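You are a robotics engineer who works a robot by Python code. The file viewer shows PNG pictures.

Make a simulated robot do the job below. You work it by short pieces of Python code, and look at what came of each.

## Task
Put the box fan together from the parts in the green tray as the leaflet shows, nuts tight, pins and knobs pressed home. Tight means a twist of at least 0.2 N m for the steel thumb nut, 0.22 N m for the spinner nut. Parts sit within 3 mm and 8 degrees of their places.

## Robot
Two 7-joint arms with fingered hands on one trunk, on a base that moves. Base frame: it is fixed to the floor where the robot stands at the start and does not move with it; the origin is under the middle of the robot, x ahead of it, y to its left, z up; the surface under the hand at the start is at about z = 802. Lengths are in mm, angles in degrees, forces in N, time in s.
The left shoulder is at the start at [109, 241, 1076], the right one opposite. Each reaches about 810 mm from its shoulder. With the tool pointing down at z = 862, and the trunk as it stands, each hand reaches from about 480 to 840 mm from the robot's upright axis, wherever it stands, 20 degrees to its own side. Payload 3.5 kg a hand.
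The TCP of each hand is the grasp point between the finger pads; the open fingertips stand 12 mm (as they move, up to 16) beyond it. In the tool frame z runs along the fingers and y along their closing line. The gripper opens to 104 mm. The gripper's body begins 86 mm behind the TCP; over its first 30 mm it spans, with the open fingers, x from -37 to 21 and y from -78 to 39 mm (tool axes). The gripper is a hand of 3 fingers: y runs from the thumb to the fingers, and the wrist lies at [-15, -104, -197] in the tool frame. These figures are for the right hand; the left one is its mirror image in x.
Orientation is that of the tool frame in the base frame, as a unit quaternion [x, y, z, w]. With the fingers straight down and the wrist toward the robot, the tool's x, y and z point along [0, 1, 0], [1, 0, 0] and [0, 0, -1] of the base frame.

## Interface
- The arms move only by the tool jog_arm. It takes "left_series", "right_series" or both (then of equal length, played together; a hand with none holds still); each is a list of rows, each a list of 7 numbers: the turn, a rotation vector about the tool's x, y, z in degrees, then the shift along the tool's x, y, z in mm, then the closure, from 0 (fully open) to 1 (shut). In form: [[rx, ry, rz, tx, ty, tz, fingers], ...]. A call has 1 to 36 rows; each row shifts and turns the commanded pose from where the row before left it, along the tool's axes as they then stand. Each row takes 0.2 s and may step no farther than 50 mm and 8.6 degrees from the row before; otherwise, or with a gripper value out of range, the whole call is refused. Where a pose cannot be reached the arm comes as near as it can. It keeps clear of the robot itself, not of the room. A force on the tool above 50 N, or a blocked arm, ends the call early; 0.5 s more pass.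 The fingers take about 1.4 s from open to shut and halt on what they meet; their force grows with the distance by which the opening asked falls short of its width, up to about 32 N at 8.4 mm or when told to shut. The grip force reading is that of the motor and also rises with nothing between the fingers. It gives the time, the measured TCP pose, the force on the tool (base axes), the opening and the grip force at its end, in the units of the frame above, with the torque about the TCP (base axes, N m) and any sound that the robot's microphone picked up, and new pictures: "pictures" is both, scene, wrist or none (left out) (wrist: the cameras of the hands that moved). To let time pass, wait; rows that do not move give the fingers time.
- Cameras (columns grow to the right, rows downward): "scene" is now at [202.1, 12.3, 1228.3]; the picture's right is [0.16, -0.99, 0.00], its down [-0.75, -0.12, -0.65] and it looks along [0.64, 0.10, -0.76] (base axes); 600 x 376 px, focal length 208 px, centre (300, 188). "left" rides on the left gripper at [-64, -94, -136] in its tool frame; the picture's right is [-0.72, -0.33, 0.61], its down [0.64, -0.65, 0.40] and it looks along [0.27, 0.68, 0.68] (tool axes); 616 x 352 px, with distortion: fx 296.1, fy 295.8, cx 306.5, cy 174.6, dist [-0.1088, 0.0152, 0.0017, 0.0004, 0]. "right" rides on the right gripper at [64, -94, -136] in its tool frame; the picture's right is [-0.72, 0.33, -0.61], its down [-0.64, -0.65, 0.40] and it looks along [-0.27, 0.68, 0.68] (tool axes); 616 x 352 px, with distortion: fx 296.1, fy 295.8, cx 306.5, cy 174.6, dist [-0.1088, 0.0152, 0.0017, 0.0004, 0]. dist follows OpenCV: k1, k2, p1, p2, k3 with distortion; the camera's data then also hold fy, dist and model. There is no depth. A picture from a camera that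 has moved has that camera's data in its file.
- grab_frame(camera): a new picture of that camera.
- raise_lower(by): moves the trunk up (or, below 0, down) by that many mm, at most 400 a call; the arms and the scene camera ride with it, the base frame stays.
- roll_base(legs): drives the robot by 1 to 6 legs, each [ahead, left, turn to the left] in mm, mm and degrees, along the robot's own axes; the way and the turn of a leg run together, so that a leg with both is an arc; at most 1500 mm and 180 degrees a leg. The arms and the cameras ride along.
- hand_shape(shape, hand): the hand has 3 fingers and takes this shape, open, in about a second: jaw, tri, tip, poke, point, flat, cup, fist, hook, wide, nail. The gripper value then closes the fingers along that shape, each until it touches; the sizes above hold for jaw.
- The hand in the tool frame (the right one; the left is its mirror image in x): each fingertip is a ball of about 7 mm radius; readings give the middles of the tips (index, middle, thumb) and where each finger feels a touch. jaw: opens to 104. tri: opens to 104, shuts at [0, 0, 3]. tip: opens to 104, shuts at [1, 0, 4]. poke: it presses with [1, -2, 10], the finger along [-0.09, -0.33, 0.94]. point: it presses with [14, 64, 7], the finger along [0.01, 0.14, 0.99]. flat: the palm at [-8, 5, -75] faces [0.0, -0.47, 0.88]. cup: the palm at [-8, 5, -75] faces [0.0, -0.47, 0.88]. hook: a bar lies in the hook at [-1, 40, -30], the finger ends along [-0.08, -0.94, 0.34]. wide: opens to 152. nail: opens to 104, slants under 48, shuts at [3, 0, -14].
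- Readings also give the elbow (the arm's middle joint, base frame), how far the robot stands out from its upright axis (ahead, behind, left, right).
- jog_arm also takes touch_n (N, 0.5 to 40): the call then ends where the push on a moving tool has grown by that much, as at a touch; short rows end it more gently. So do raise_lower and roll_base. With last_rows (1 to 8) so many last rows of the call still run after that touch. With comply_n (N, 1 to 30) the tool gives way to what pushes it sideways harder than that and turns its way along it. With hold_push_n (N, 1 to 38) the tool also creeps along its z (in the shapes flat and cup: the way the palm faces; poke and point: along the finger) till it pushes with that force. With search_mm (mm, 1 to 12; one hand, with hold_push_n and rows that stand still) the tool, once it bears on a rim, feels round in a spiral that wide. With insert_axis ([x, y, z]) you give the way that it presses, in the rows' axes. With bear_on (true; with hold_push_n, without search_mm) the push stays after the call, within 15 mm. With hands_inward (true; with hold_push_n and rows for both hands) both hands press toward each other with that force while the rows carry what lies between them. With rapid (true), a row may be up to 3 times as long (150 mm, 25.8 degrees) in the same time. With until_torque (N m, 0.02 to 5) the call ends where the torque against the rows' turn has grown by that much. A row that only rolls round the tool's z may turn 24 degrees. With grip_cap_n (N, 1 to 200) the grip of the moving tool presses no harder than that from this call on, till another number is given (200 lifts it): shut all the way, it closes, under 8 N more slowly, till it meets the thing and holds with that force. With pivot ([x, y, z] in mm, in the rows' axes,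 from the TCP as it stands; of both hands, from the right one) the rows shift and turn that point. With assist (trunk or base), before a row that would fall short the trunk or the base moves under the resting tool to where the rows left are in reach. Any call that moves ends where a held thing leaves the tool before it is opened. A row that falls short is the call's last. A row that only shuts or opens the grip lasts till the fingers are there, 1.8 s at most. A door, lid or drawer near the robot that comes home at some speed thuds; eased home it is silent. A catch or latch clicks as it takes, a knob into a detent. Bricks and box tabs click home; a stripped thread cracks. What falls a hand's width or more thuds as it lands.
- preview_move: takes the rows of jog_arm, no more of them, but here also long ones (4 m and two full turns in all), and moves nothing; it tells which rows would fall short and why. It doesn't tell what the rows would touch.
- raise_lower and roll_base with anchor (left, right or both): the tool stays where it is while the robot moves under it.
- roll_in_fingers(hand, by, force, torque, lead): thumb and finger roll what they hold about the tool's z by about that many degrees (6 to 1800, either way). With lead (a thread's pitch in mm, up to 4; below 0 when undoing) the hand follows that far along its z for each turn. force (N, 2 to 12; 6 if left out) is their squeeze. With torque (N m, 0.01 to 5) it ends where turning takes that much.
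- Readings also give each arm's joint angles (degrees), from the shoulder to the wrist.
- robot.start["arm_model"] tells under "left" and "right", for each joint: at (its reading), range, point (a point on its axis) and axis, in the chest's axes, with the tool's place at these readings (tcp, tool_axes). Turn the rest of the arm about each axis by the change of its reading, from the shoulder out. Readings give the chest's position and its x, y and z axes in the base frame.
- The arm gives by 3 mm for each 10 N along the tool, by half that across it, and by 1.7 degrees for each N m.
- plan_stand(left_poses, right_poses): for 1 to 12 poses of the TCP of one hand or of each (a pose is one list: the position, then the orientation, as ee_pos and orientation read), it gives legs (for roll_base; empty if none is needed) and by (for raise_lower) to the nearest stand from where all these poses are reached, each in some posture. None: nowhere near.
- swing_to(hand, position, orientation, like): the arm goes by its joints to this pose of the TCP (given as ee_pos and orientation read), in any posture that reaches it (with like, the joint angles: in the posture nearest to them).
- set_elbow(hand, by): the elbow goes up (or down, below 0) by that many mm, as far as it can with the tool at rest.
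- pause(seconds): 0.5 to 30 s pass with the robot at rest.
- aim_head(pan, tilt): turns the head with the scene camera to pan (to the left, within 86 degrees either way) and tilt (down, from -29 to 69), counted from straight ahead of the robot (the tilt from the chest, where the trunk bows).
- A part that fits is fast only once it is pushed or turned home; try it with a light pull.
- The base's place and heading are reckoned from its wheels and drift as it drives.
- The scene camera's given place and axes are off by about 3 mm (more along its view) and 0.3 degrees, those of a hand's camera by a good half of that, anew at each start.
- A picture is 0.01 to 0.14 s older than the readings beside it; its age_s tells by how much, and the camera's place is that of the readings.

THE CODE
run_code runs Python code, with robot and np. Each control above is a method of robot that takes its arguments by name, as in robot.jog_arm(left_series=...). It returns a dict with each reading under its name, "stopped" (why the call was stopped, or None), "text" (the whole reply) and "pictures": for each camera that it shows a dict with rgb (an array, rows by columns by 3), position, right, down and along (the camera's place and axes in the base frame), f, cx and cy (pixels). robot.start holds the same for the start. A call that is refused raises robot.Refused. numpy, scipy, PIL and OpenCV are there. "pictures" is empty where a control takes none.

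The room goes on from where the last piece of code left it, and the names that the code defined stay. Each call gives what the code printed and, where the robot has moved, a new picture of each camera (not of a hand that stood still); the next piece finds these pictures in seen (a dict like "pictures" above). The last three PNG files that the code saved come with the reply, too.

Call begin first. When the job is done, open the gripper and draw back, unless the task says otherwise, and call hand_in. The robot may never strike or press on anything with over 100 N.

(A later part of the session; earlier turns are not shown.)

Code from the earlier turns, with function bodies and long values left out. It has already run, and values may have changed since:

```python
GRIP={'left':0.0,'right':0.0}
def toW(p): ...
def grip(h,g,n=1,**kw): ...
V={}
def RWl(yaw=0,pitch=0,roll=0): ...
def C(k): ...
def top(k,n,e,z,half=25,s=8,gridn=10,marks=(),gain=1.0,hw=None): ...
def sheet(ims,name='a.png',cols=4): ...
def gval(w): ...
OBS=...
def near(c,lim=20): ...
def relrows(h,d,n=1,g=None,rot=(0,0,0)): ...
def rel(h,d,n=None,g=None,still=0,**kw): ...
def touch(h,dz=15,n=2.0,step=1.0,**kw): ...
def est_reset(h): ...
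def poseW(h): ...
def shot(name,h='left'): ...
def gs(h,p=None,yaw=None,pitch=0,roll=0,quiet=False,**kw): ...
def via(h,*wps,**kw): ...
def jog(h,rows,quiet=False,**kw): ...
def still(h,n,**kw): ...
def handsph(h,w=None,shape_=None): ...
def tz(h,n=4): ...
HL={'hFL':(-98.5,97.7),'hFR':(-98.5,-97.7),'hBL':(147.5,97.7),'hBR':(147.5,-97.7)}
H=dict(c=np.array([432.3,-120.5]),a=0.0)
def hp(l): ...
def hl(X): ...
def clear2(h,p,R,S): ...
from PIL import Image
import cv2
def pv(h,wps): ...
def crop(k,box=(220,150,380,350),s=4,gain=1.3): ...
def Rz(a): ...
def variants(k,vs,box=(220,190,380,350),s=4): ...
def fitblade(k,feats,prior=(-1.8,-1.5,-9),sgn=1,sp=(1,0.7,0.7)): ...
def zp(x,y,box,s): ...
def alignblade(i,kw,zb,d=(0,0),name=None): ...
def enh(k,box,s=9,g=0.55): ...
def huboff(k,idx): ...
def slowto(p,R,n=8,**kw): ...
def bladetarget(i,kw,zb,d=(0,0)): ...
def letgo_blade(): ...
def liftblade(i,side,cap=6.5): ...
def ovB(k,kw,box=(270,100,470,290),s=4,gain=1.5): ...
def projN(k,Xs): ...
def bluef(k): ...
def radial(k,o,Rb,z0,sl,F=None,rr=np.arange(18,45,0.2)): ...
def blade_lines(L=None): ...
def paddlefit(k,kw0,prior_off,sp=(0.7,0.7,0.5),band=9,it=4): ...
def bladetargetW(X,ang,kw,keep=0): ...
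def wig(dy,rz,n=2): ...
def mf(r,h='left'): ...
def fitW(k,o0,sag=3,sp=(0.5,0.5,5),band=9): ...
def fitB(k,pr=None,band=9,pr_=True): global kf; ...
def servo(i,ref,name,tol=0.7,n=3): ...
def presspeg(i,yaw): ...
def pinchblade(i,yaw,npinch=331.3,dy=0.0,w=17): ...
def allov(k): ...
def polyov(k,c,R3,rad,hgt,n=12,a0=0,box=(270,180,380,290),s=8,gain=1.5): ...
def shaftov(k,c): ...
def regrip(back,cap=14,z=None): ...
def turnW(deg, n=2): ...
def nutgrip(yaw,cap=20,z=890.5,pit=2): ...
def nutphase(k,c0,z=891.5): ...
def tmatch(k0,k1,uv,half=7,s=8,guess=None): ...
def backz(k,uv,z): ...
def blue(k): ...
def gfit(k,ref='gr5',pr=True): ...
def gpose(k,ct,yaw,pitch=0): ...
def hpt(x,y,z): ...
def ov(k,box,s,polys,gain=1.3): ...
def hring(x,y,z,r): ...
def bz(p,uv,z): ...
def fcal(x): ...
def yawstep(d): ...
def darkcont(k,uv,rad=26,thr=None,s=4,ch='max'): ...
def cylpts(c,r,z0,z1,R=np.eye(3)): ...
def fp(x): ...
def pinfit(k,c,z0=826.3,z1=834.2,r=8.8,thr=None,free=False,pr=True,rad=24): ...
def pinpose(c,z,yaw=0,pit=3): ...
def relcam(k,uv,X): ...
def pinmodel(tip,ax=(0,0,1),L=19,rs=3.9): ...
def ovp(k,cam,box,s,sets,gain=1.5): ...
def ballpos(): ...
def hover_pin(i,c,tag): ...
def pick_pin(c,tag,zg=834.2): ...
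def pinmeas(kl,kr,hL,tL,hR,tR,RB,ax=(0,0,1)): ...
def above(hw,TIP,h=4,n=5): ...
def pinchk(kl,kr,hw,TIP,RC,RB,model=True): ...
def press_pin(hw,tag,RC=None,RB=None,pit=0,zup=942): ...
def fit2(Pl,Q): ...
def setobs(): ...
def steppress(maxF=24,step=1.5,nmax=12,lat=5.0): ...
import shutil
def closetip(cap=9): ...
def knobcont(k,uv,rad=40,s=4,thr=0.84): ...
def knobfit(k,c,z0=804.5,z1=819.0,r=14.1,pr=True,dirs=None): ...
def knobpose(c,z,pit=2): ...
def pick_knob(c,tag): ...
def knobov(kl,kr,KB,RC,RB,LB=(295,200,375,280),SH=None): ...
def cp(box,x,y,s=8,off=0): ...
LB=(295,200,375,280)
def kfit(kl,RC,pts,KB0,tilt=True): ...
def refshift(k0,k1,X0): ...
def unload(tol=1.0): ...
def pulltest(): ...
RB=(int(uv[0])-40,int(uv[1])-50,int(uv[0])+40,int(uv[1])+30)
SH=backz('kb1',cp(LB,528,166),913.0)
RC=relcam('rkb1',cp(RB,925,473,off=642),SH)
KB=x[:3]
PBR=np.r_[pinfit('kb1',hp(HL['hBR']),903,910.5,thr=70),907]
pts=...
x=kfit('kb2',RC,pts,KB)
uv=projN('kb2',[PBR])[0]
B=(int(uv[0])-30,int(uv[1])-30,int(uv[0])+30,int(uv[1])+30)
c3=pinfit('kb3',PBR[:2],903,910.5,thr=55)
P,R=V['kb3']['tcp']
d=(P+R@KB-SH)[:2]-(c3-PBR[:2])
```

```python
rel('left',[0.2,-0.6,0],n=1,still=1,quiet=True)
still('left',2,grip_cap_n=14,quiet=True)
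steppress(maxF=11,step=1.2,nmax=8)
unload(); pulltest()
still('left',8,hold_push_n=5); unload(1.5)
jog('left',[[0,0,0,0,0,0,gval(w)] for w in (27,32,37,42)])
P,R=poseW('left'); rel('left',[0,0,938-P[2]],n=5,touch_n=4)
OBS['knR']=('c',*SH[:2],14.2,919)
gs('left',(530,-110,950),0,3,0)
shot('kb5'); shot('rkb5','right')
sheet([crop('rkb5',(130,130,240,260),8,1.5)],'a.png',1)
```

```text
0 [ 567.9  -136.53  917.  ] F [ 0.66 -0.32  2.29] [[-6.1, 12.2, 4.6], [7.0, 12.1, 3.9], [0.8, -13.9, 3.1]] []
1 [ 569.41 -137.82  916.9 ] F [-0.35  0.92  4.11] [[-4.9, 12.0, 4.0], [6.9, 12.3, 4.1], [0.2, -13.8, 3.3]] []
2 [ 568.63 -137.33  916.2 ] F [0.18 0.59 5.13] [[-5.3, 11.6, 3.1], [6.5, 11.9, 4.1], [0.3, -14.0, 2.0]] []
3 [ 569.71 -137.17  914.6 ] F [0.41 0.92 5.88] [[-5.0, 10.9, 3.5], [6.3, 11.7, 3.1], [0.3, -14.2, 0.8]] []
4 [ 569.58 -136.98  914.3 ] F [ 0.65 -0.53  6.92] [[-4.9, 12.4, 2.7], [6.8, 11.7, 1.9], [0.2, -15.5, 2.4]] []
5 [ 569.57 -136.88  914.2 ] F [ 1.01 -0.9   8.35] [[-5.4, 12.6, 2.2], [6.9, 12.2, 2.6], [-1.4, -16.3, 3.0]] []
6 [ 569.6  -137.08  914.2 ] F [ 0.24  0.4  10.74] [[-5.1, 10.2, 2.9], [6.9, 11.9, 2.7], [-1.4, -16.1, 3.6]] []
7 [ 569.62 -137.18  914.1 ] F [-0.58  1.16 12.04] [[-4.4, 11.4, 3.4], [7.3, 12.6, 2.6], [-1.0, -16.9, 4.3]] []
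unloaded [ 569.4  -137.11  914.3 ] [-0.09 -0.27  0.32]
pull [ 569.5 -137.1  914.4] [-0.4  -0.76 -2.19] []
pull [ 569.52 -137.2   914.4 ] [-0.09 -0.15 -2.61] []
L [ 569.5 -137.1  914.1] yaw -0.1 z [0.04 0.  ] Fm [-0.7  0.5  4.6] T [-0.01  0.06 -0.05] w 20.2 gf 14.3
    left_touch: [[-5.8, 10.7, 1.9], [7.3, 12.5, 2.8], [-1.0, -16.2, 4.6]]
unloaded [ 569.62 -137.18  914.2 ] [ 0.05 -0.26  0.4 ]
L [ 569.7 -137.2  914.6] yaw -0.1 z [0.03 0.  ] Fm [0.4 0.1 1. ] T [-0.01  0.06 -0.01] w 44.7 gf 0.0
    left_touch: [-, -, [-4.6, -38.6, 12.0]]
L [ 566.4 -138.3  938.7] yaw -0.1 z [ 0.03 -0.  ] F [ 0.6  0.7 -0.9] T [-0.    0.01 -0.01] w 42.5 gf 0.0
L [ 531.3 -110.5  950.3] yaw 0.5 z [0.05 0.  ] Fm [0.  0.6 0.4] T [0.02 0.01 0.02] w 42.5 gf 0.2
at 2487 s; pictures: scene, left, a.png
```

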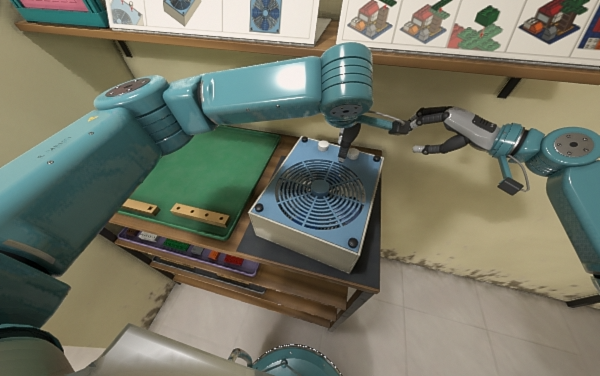

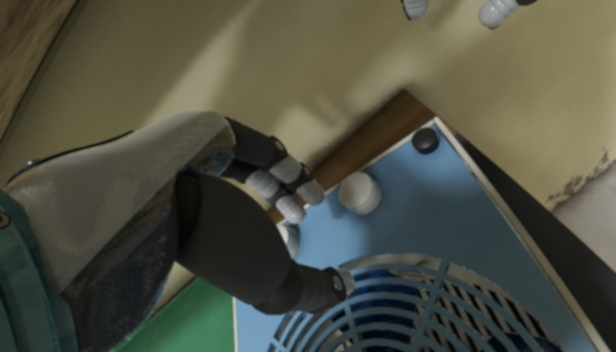

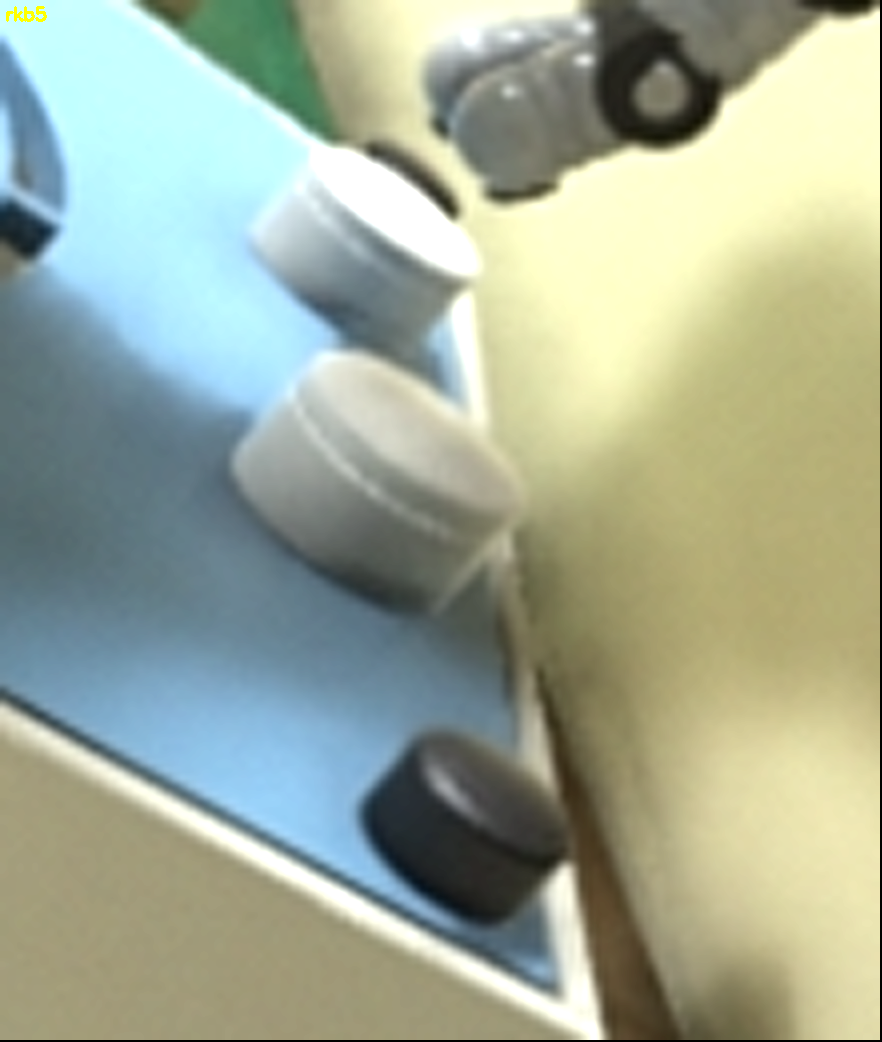

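```python
via('right',((520,-330,1000),60,35,0),((440,-360,1010),50,20,0))
via('left',((470,-60,960),0,0,0),((430,120,960),0,0,0))
grip('left',1,grip_cap_n=6,quiet=True); still('left',2)
a=hp([-60,145]); b=hp([-60,95]); print(a,b)
for yaw,pit,ro in ((-8,0,-25),(-30,10,-25),(-8,-8,-25)):
    print(yaw,pit,ro,pv('left',[((*a,940),yaw,pit,ro),((*a,875),yaw,pit,ro),((*b,875),yaw,pit,ro)])[:160])
    print(near(clear2('left',np.r_[a,875],RWl(yaw,pit,ro),handsph('left',None))))
shot('f0'); sheet([top('f0',450,-80,903,190,2.2,50)],'a.png',1)
```

```text
R [ 440.5 -360.4 1010.2] yaw 49.8 z [0.22 0.26] Fm [ 0.3 -0.3  0.2] T [0.03 0.02 0.01] w 32.8 gf 0.1
L [431.8 121.1 959.3] yaw -0.1 z [-0.01  0.01] Fm [ 0.  -0.2  0.4] T [-0.03 -0.    0.03] w 42.5 gf 0.0
L [431.8 121.1 959.3] yaw -0.1 z [-0.01  0.01] Fm [-0.3  0.1 -0.4] T [0.02 0.02 0.03] w 0.0 gf 5.8
[397.46  73.54] [390.51  24.03]
-8 0 -25 every row is in reach
{'hL': 15.4, 'grille': 15.4}
-30 10 -25 every row is in reach
{'hL': 12.9, 'grille': 12.9}
-8 -8 -25 every row is in reach
{'hL': 15.4, 'grille': 15.4}
at 2495 s; pictures: scene, right, left, a.png
```

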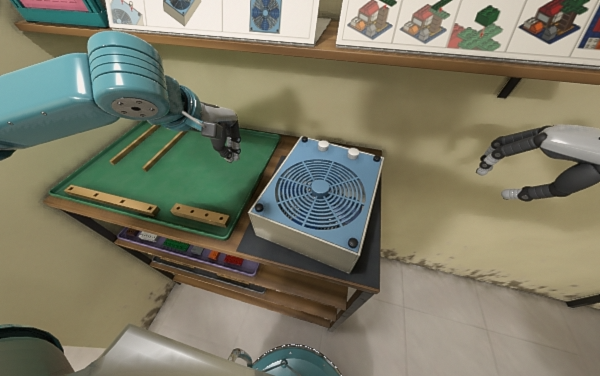

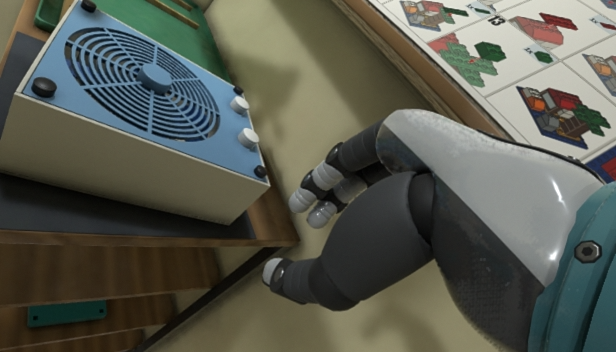

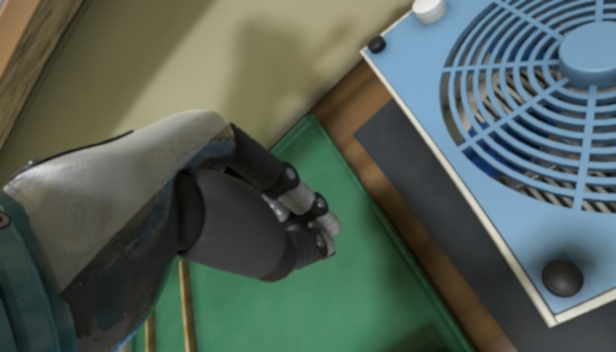

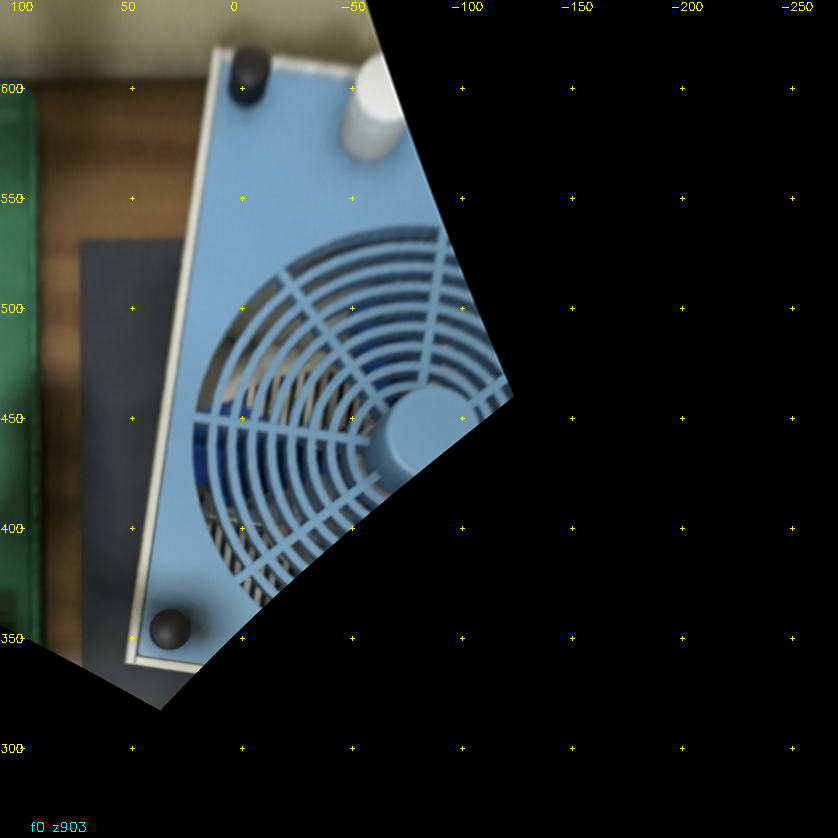

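```python
a=hp([-65,145])
via('left',((*a,935),-8,0,-25),((*a,872),-8,0,-25))
dirn=np.r_[(hp([0,-1])-hp([0,0])),0]
r=jog('left',relrows('left',dirn*26,26),touch_n=2.5)
shot('f1')
for i in range(2):
    r=jog('left',relrows('left',np.array([0,-9.,0]),9)+[[0,0,0,0,0,0,GRIP['left']]]*2,touch_n=15)
    if r['stopped']: break
shot('f2'); shot('rf2b','right')
sheet([top('f1',450,-80,903,190,1.7,50),top('f2',450,-80,903,190,1.7,50)],'a.png',2)
```

```text
L [393.4  73.6 871.4] yaw -8.0 z [-0.06 -0.42] Fm [ 0.2 -0.4 -0. ] T [ 0.02 -0.06  0.04] w 0.0 gf 6.1
L [391.6  61.8 871.8] yaw -8.0 z [-0.06 -0.42] F [ 0.6 -0.3 -0.3] T [-0.03 -0.    0.  ] w 0.0 gf 5.7 STOP stopped in row 15 (left hand): the force on the tool changed by as much as 
L [391.7  58.4 871.9] yaw -7.8 z [-0.06 -0.42] Fm [0.1 9.7 0.5] T [0.03 0.01 0.  ] w 0.0 gf 6.4
    left_touch: [[-10.6, -0.1, 7.5], -, -]
L [391.3  49.1 872.7] yaw -8.1 z [-0.06 -0.42] Fm [-1.9  8.9 -1. ] T [ 0.04 -0.   -0.03] w 0.0 gf 5.8
    left_touch: [[-9.1, -1.2, 6.6], -, -]
at 2507 s; pictures: scene, left, a.png
```

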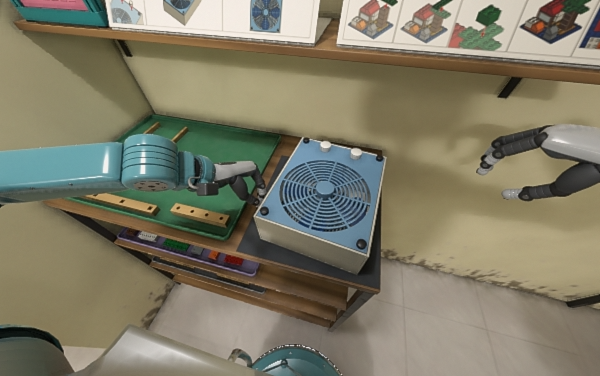

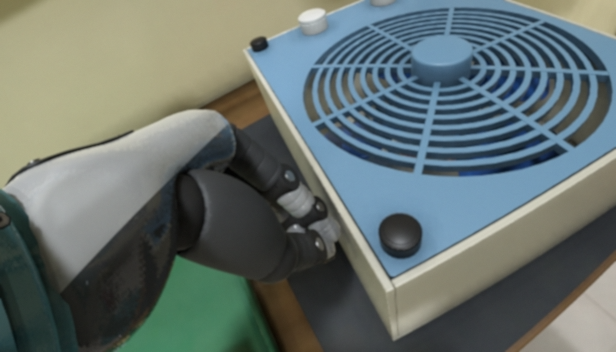

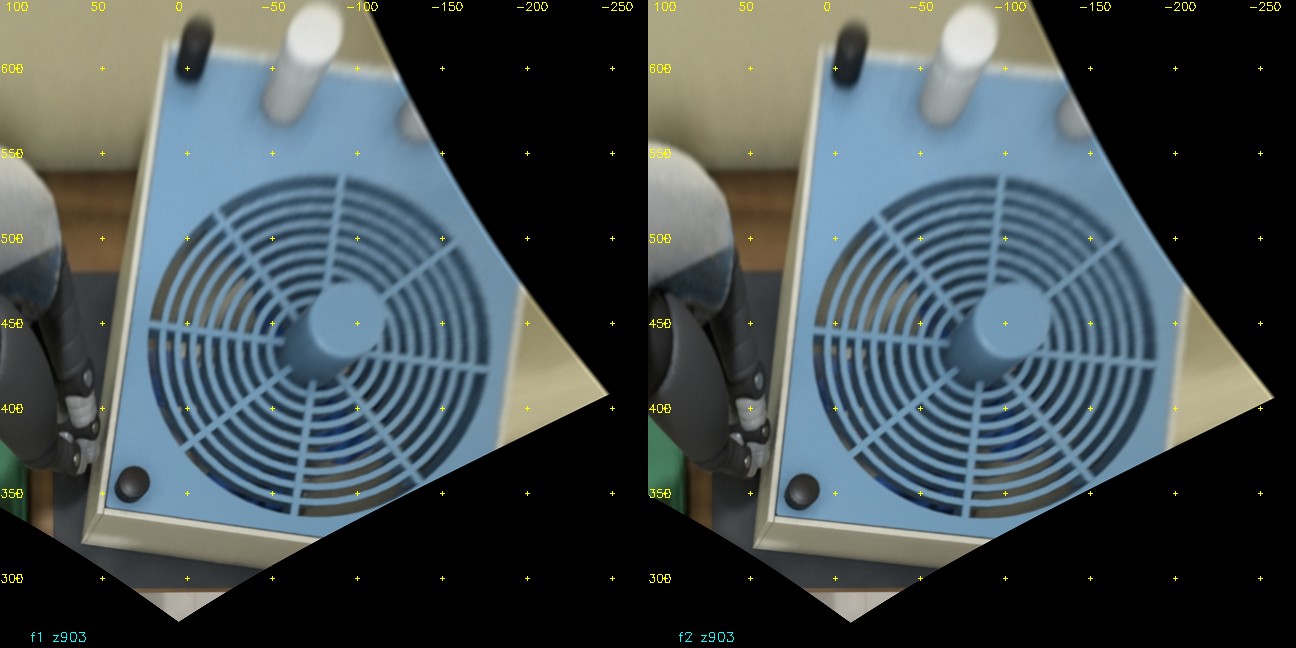

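```python
r=jog('left',relrows('left',np.array([0,-11.,0]),11)+[[0,0,0,0,0,0,GRIP['left']]]*2,touch_n=10)
rel('left',[0,28,0],n=10,still=2); est_reset('left')
shot('f3')
cFL=pinfit('f3',(346,8),903,910.5,thr=70,rad=34)
sheet([top('f3',450,-80,903,190,2.2,50)],'a.png',1)
```

```text
L [390.8  37.3 872.7] yaw -7.9 z [-0.06 -0.41] Fm [-2.4 10.3  0.1] T [ 0.02  0.02 -0.04] w 0.0 gf 5.9
    left_touch: [[-8.0, -3.1, 7.2], -, -]
L [389.4  61.  874.1] yaw -8.1 z [-0.06 -0.42] Fm [-0.   0.2  0.2] T [ 0.01 -0.04  0.01] w 0.0 gf 6.3
pinfit f3 (np.float64(0.3441174770699693), array([345.97,  10.16,  -0.55]), 70)
at 2512 s; pictures: scene, left, a.png
```

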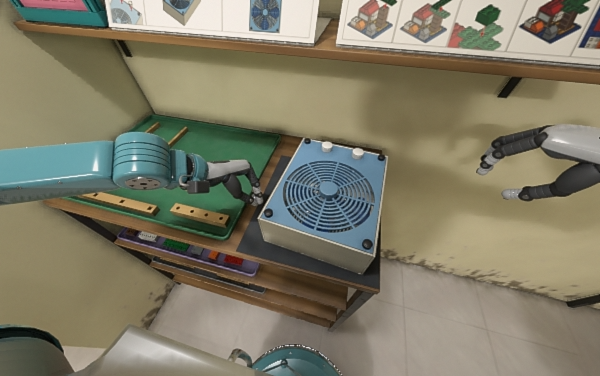

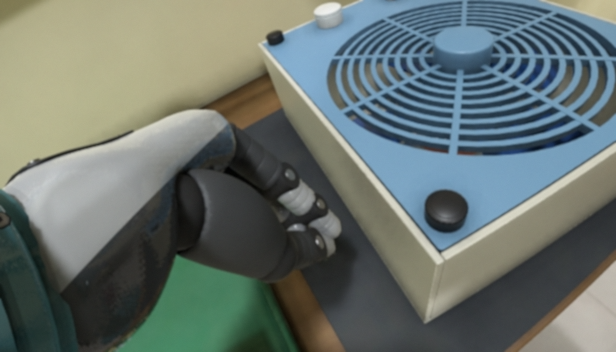

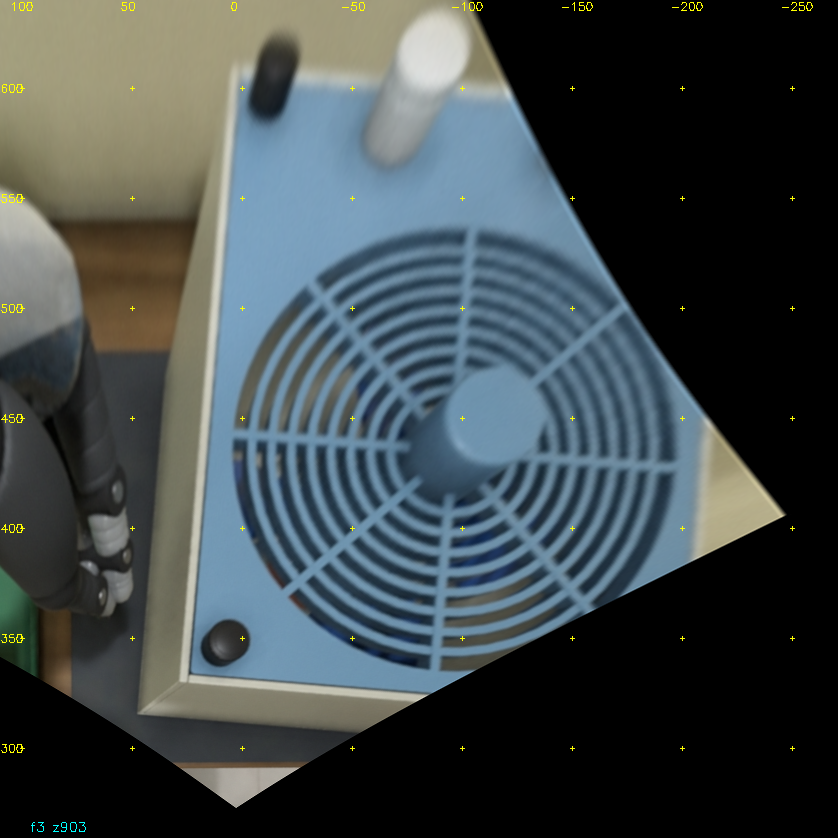

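```python
H['c']=np.array([435.3,-96.0]); H['a']=-4.8; setobs(); OBS['pBL']=('c',*hp(HL['hBL']),9,912); OBS['pFL']=('c',*hp(HL['hFL']),9,912); OBS['knL']=('c',*hp([138,40]),14.2,919); OBS['knR']=('c',*hp([138,-40]),14.2,919)
via('left',((395,85,950),-8,0,-20),((430,90,985),0,0,0))
grip('left',0,grip_cap_n=200,quiet=True)
for cand in (((470,10,1040),0,-10,0),((460,10,1030),0,0,0)):
    t=pv('left',[cand]); print(t[:100],near(clear2('left',np.array(cand[0],float),RWl(*cand[1:]),handsph('left',None))))
    if t.startswith('every'): 
        try: via('left',cand); break
        except RuntimeError as e: print(e)
shot('f4'); shot('rf4b','right')
sheet([top('f4',460,-96,903,165,3,0,gain=1.3)],'a.png',1)
sheet([top('f4',435,-96,868,120,4,0,gain=1.5)],'b.png',1)
sheet([crop('rf4b',(0,0,320,260),4,1.3)],'c.png',1)
```

```text
L [429.8  90.1 984.7] yaw -0.3 z [-0. -0.] Fm [ 0.3 -0.3 -0.4] T [0.03 0.   0.  ] w 0.0 gf 5.8
every row is in reach {'shelf': 19.2}
L [ 470.6    9.3 1039.8] yaw 0.1 z [-0.17  0.  ] Fm [ 0.2 -0.1  0.1] T [ 0.03 -0.01  0.02] w 103.4 gf 0.2
at 2518 s; pictures: scene, left, a.png, b.png, c.png
```

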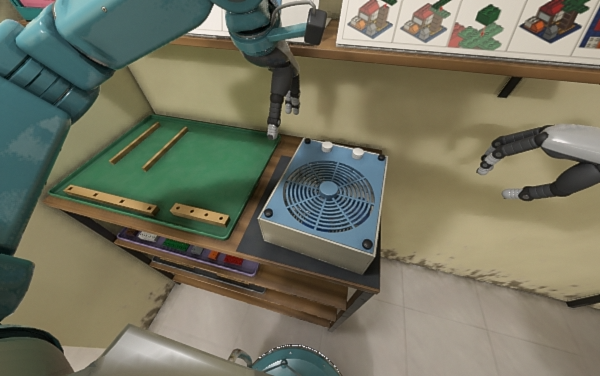

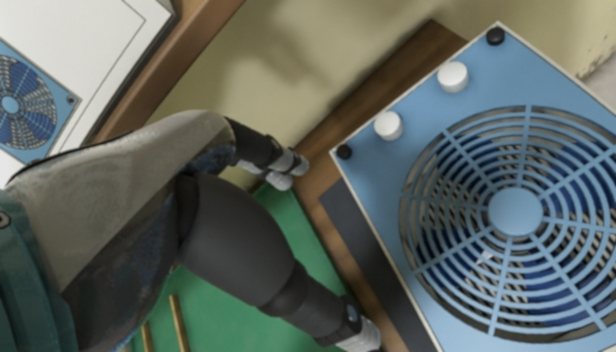

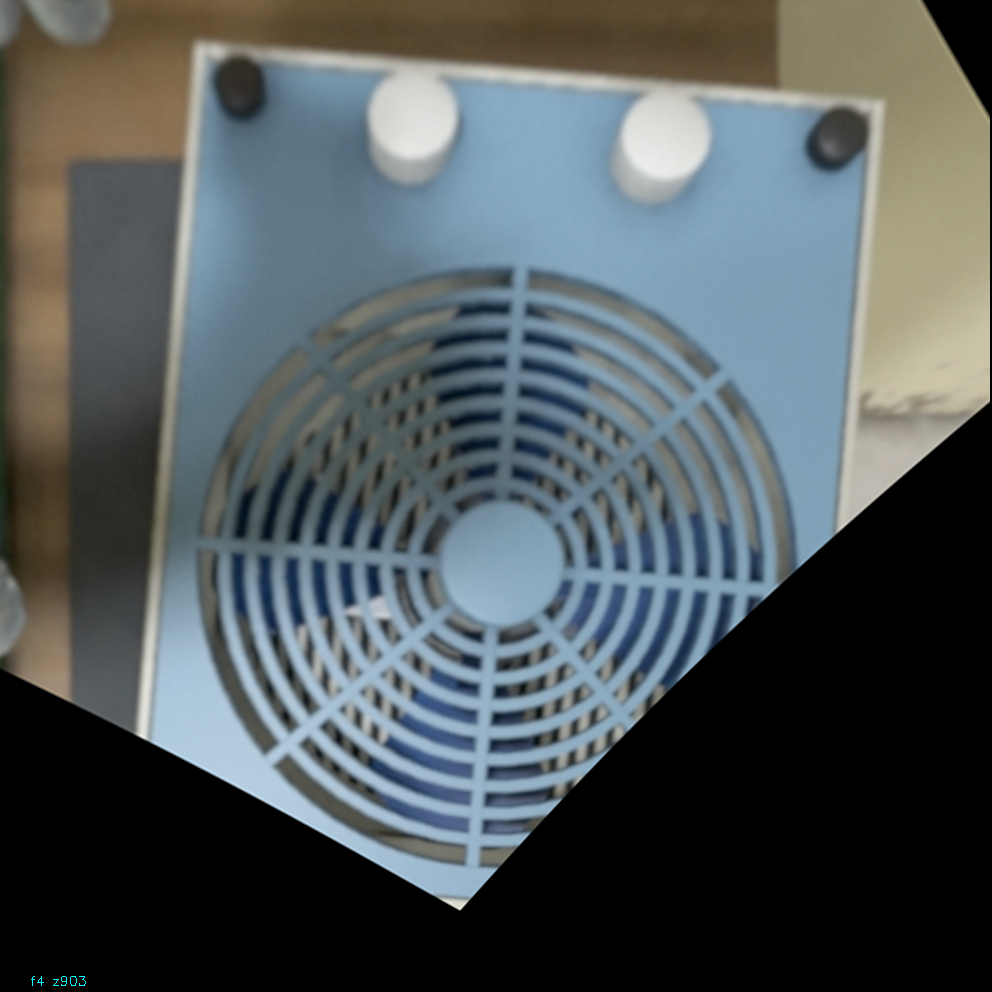

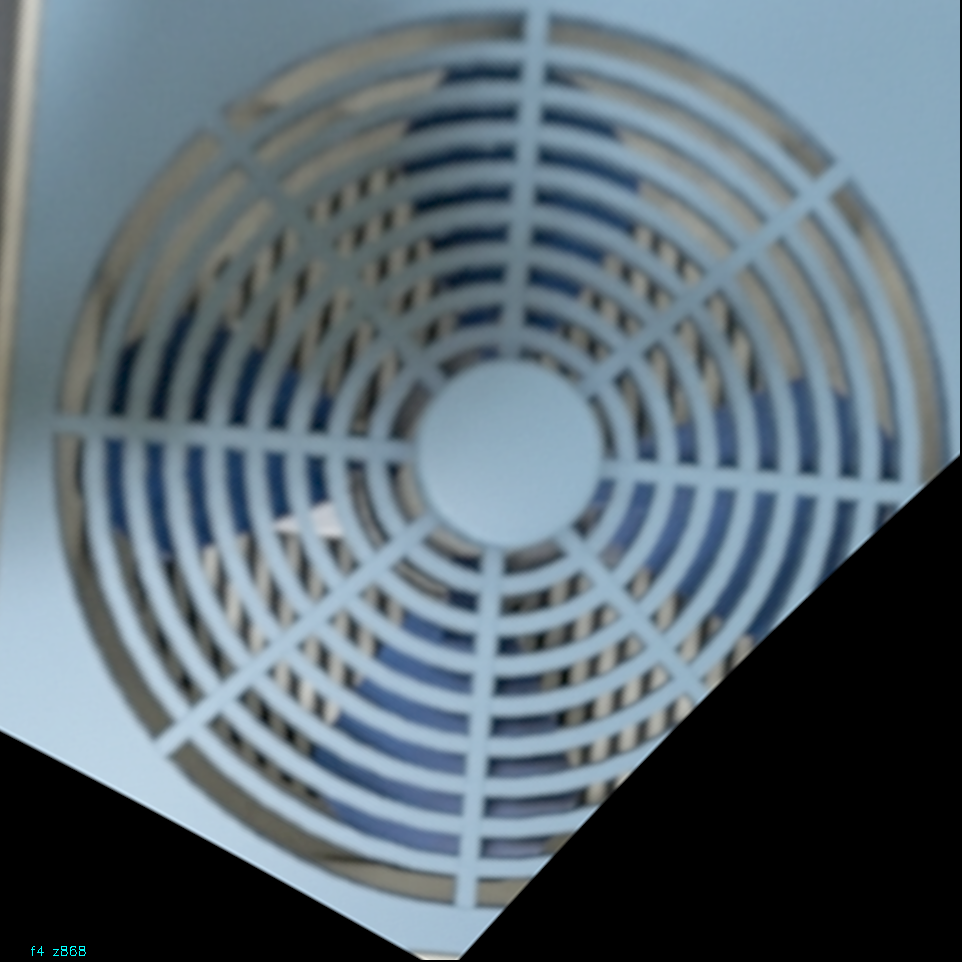

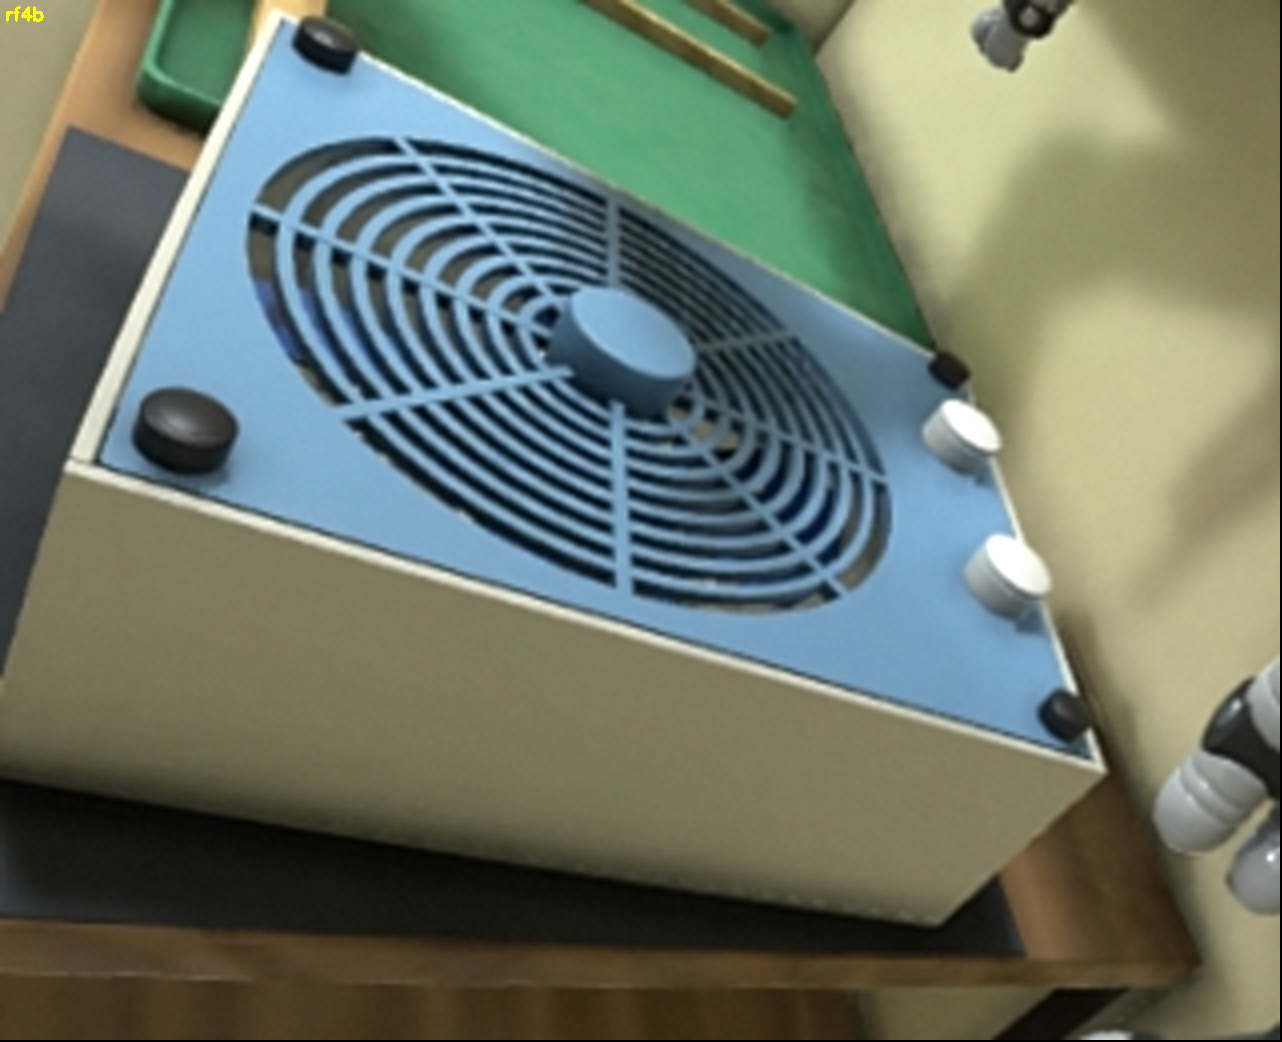

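```python
via('left',((430,150,1020),0,0,0),((420,330,1000),-10,10,0))
grip('right',0,quiet=True); via('right',((420,-400,1020),45,15,0))
r=robot.pause(seconds=2); print(r['left_grip_width'],r['right_grip_width'],[l for l in r['text'].split('\n') if 'heard' in l])
im=robot.aim_head(pan=15,tilt=35)['pictures']['scene']['rgb']; Image.fromarray(cv2.resize(im,None,fx=2,fy=2,interpolation=cv2.INTER_CUBIC)).save('a.png')
```

```text
L [ 419.4  329.8 1000.1] yaw -9.8 z [ 0.17 -0.03] Fm [ 0.2 -0.1  0.3] T [ 0.   -0.01  0.02] w 103.4 gf 0.0
R [ 420.3 -399.4 1020.2] yaw 45.1 z [0.18 0.19] Fm [ 0.4  0.1 -0.2] T [ 0.   -0.01  0.  ] w 98.1 gf 0.1
103.4 98.1 []
at 2527 s; pictures: scene, right, left, a.png
```

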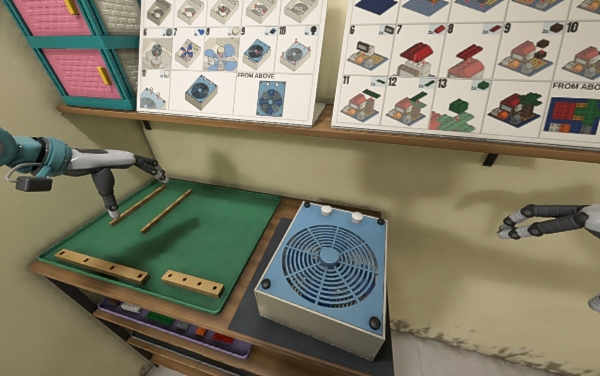

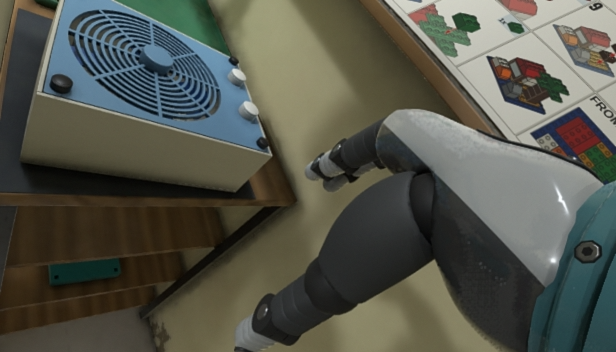

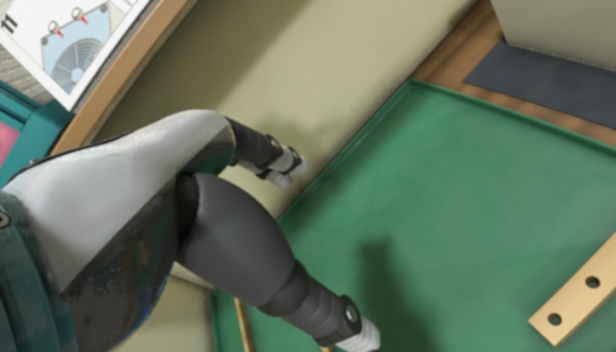

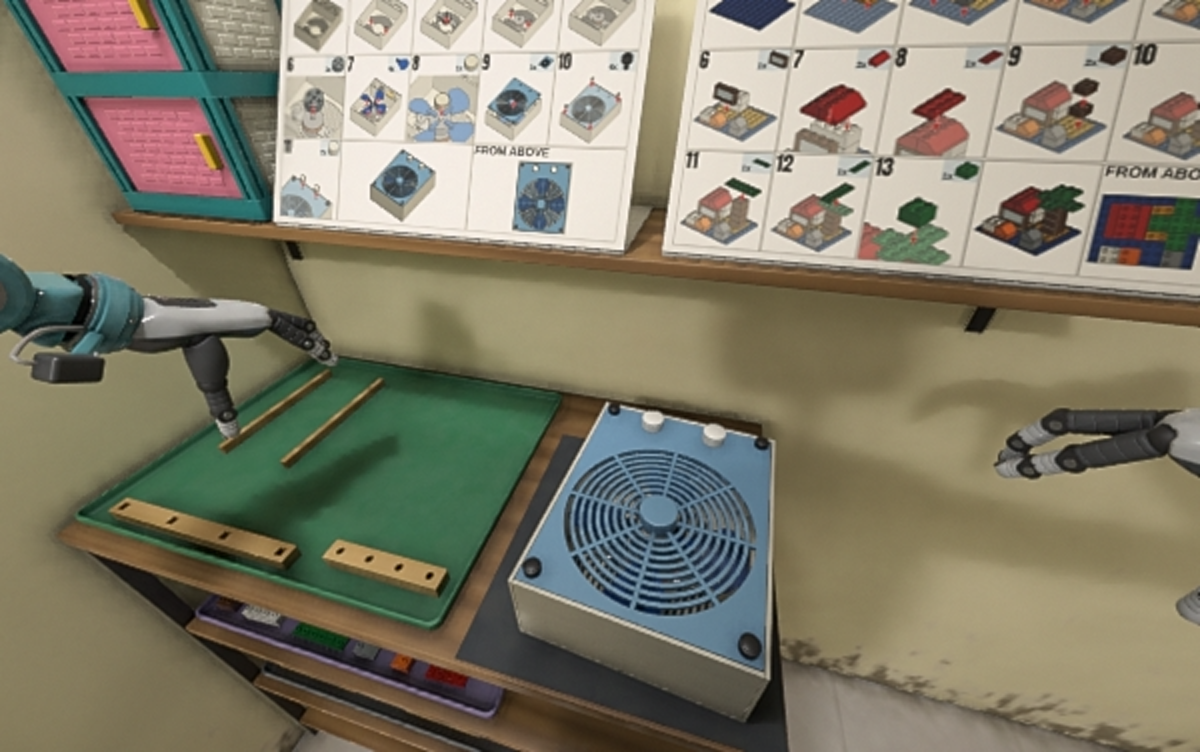

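Request:
hand_in()

```text
Handed in.
```

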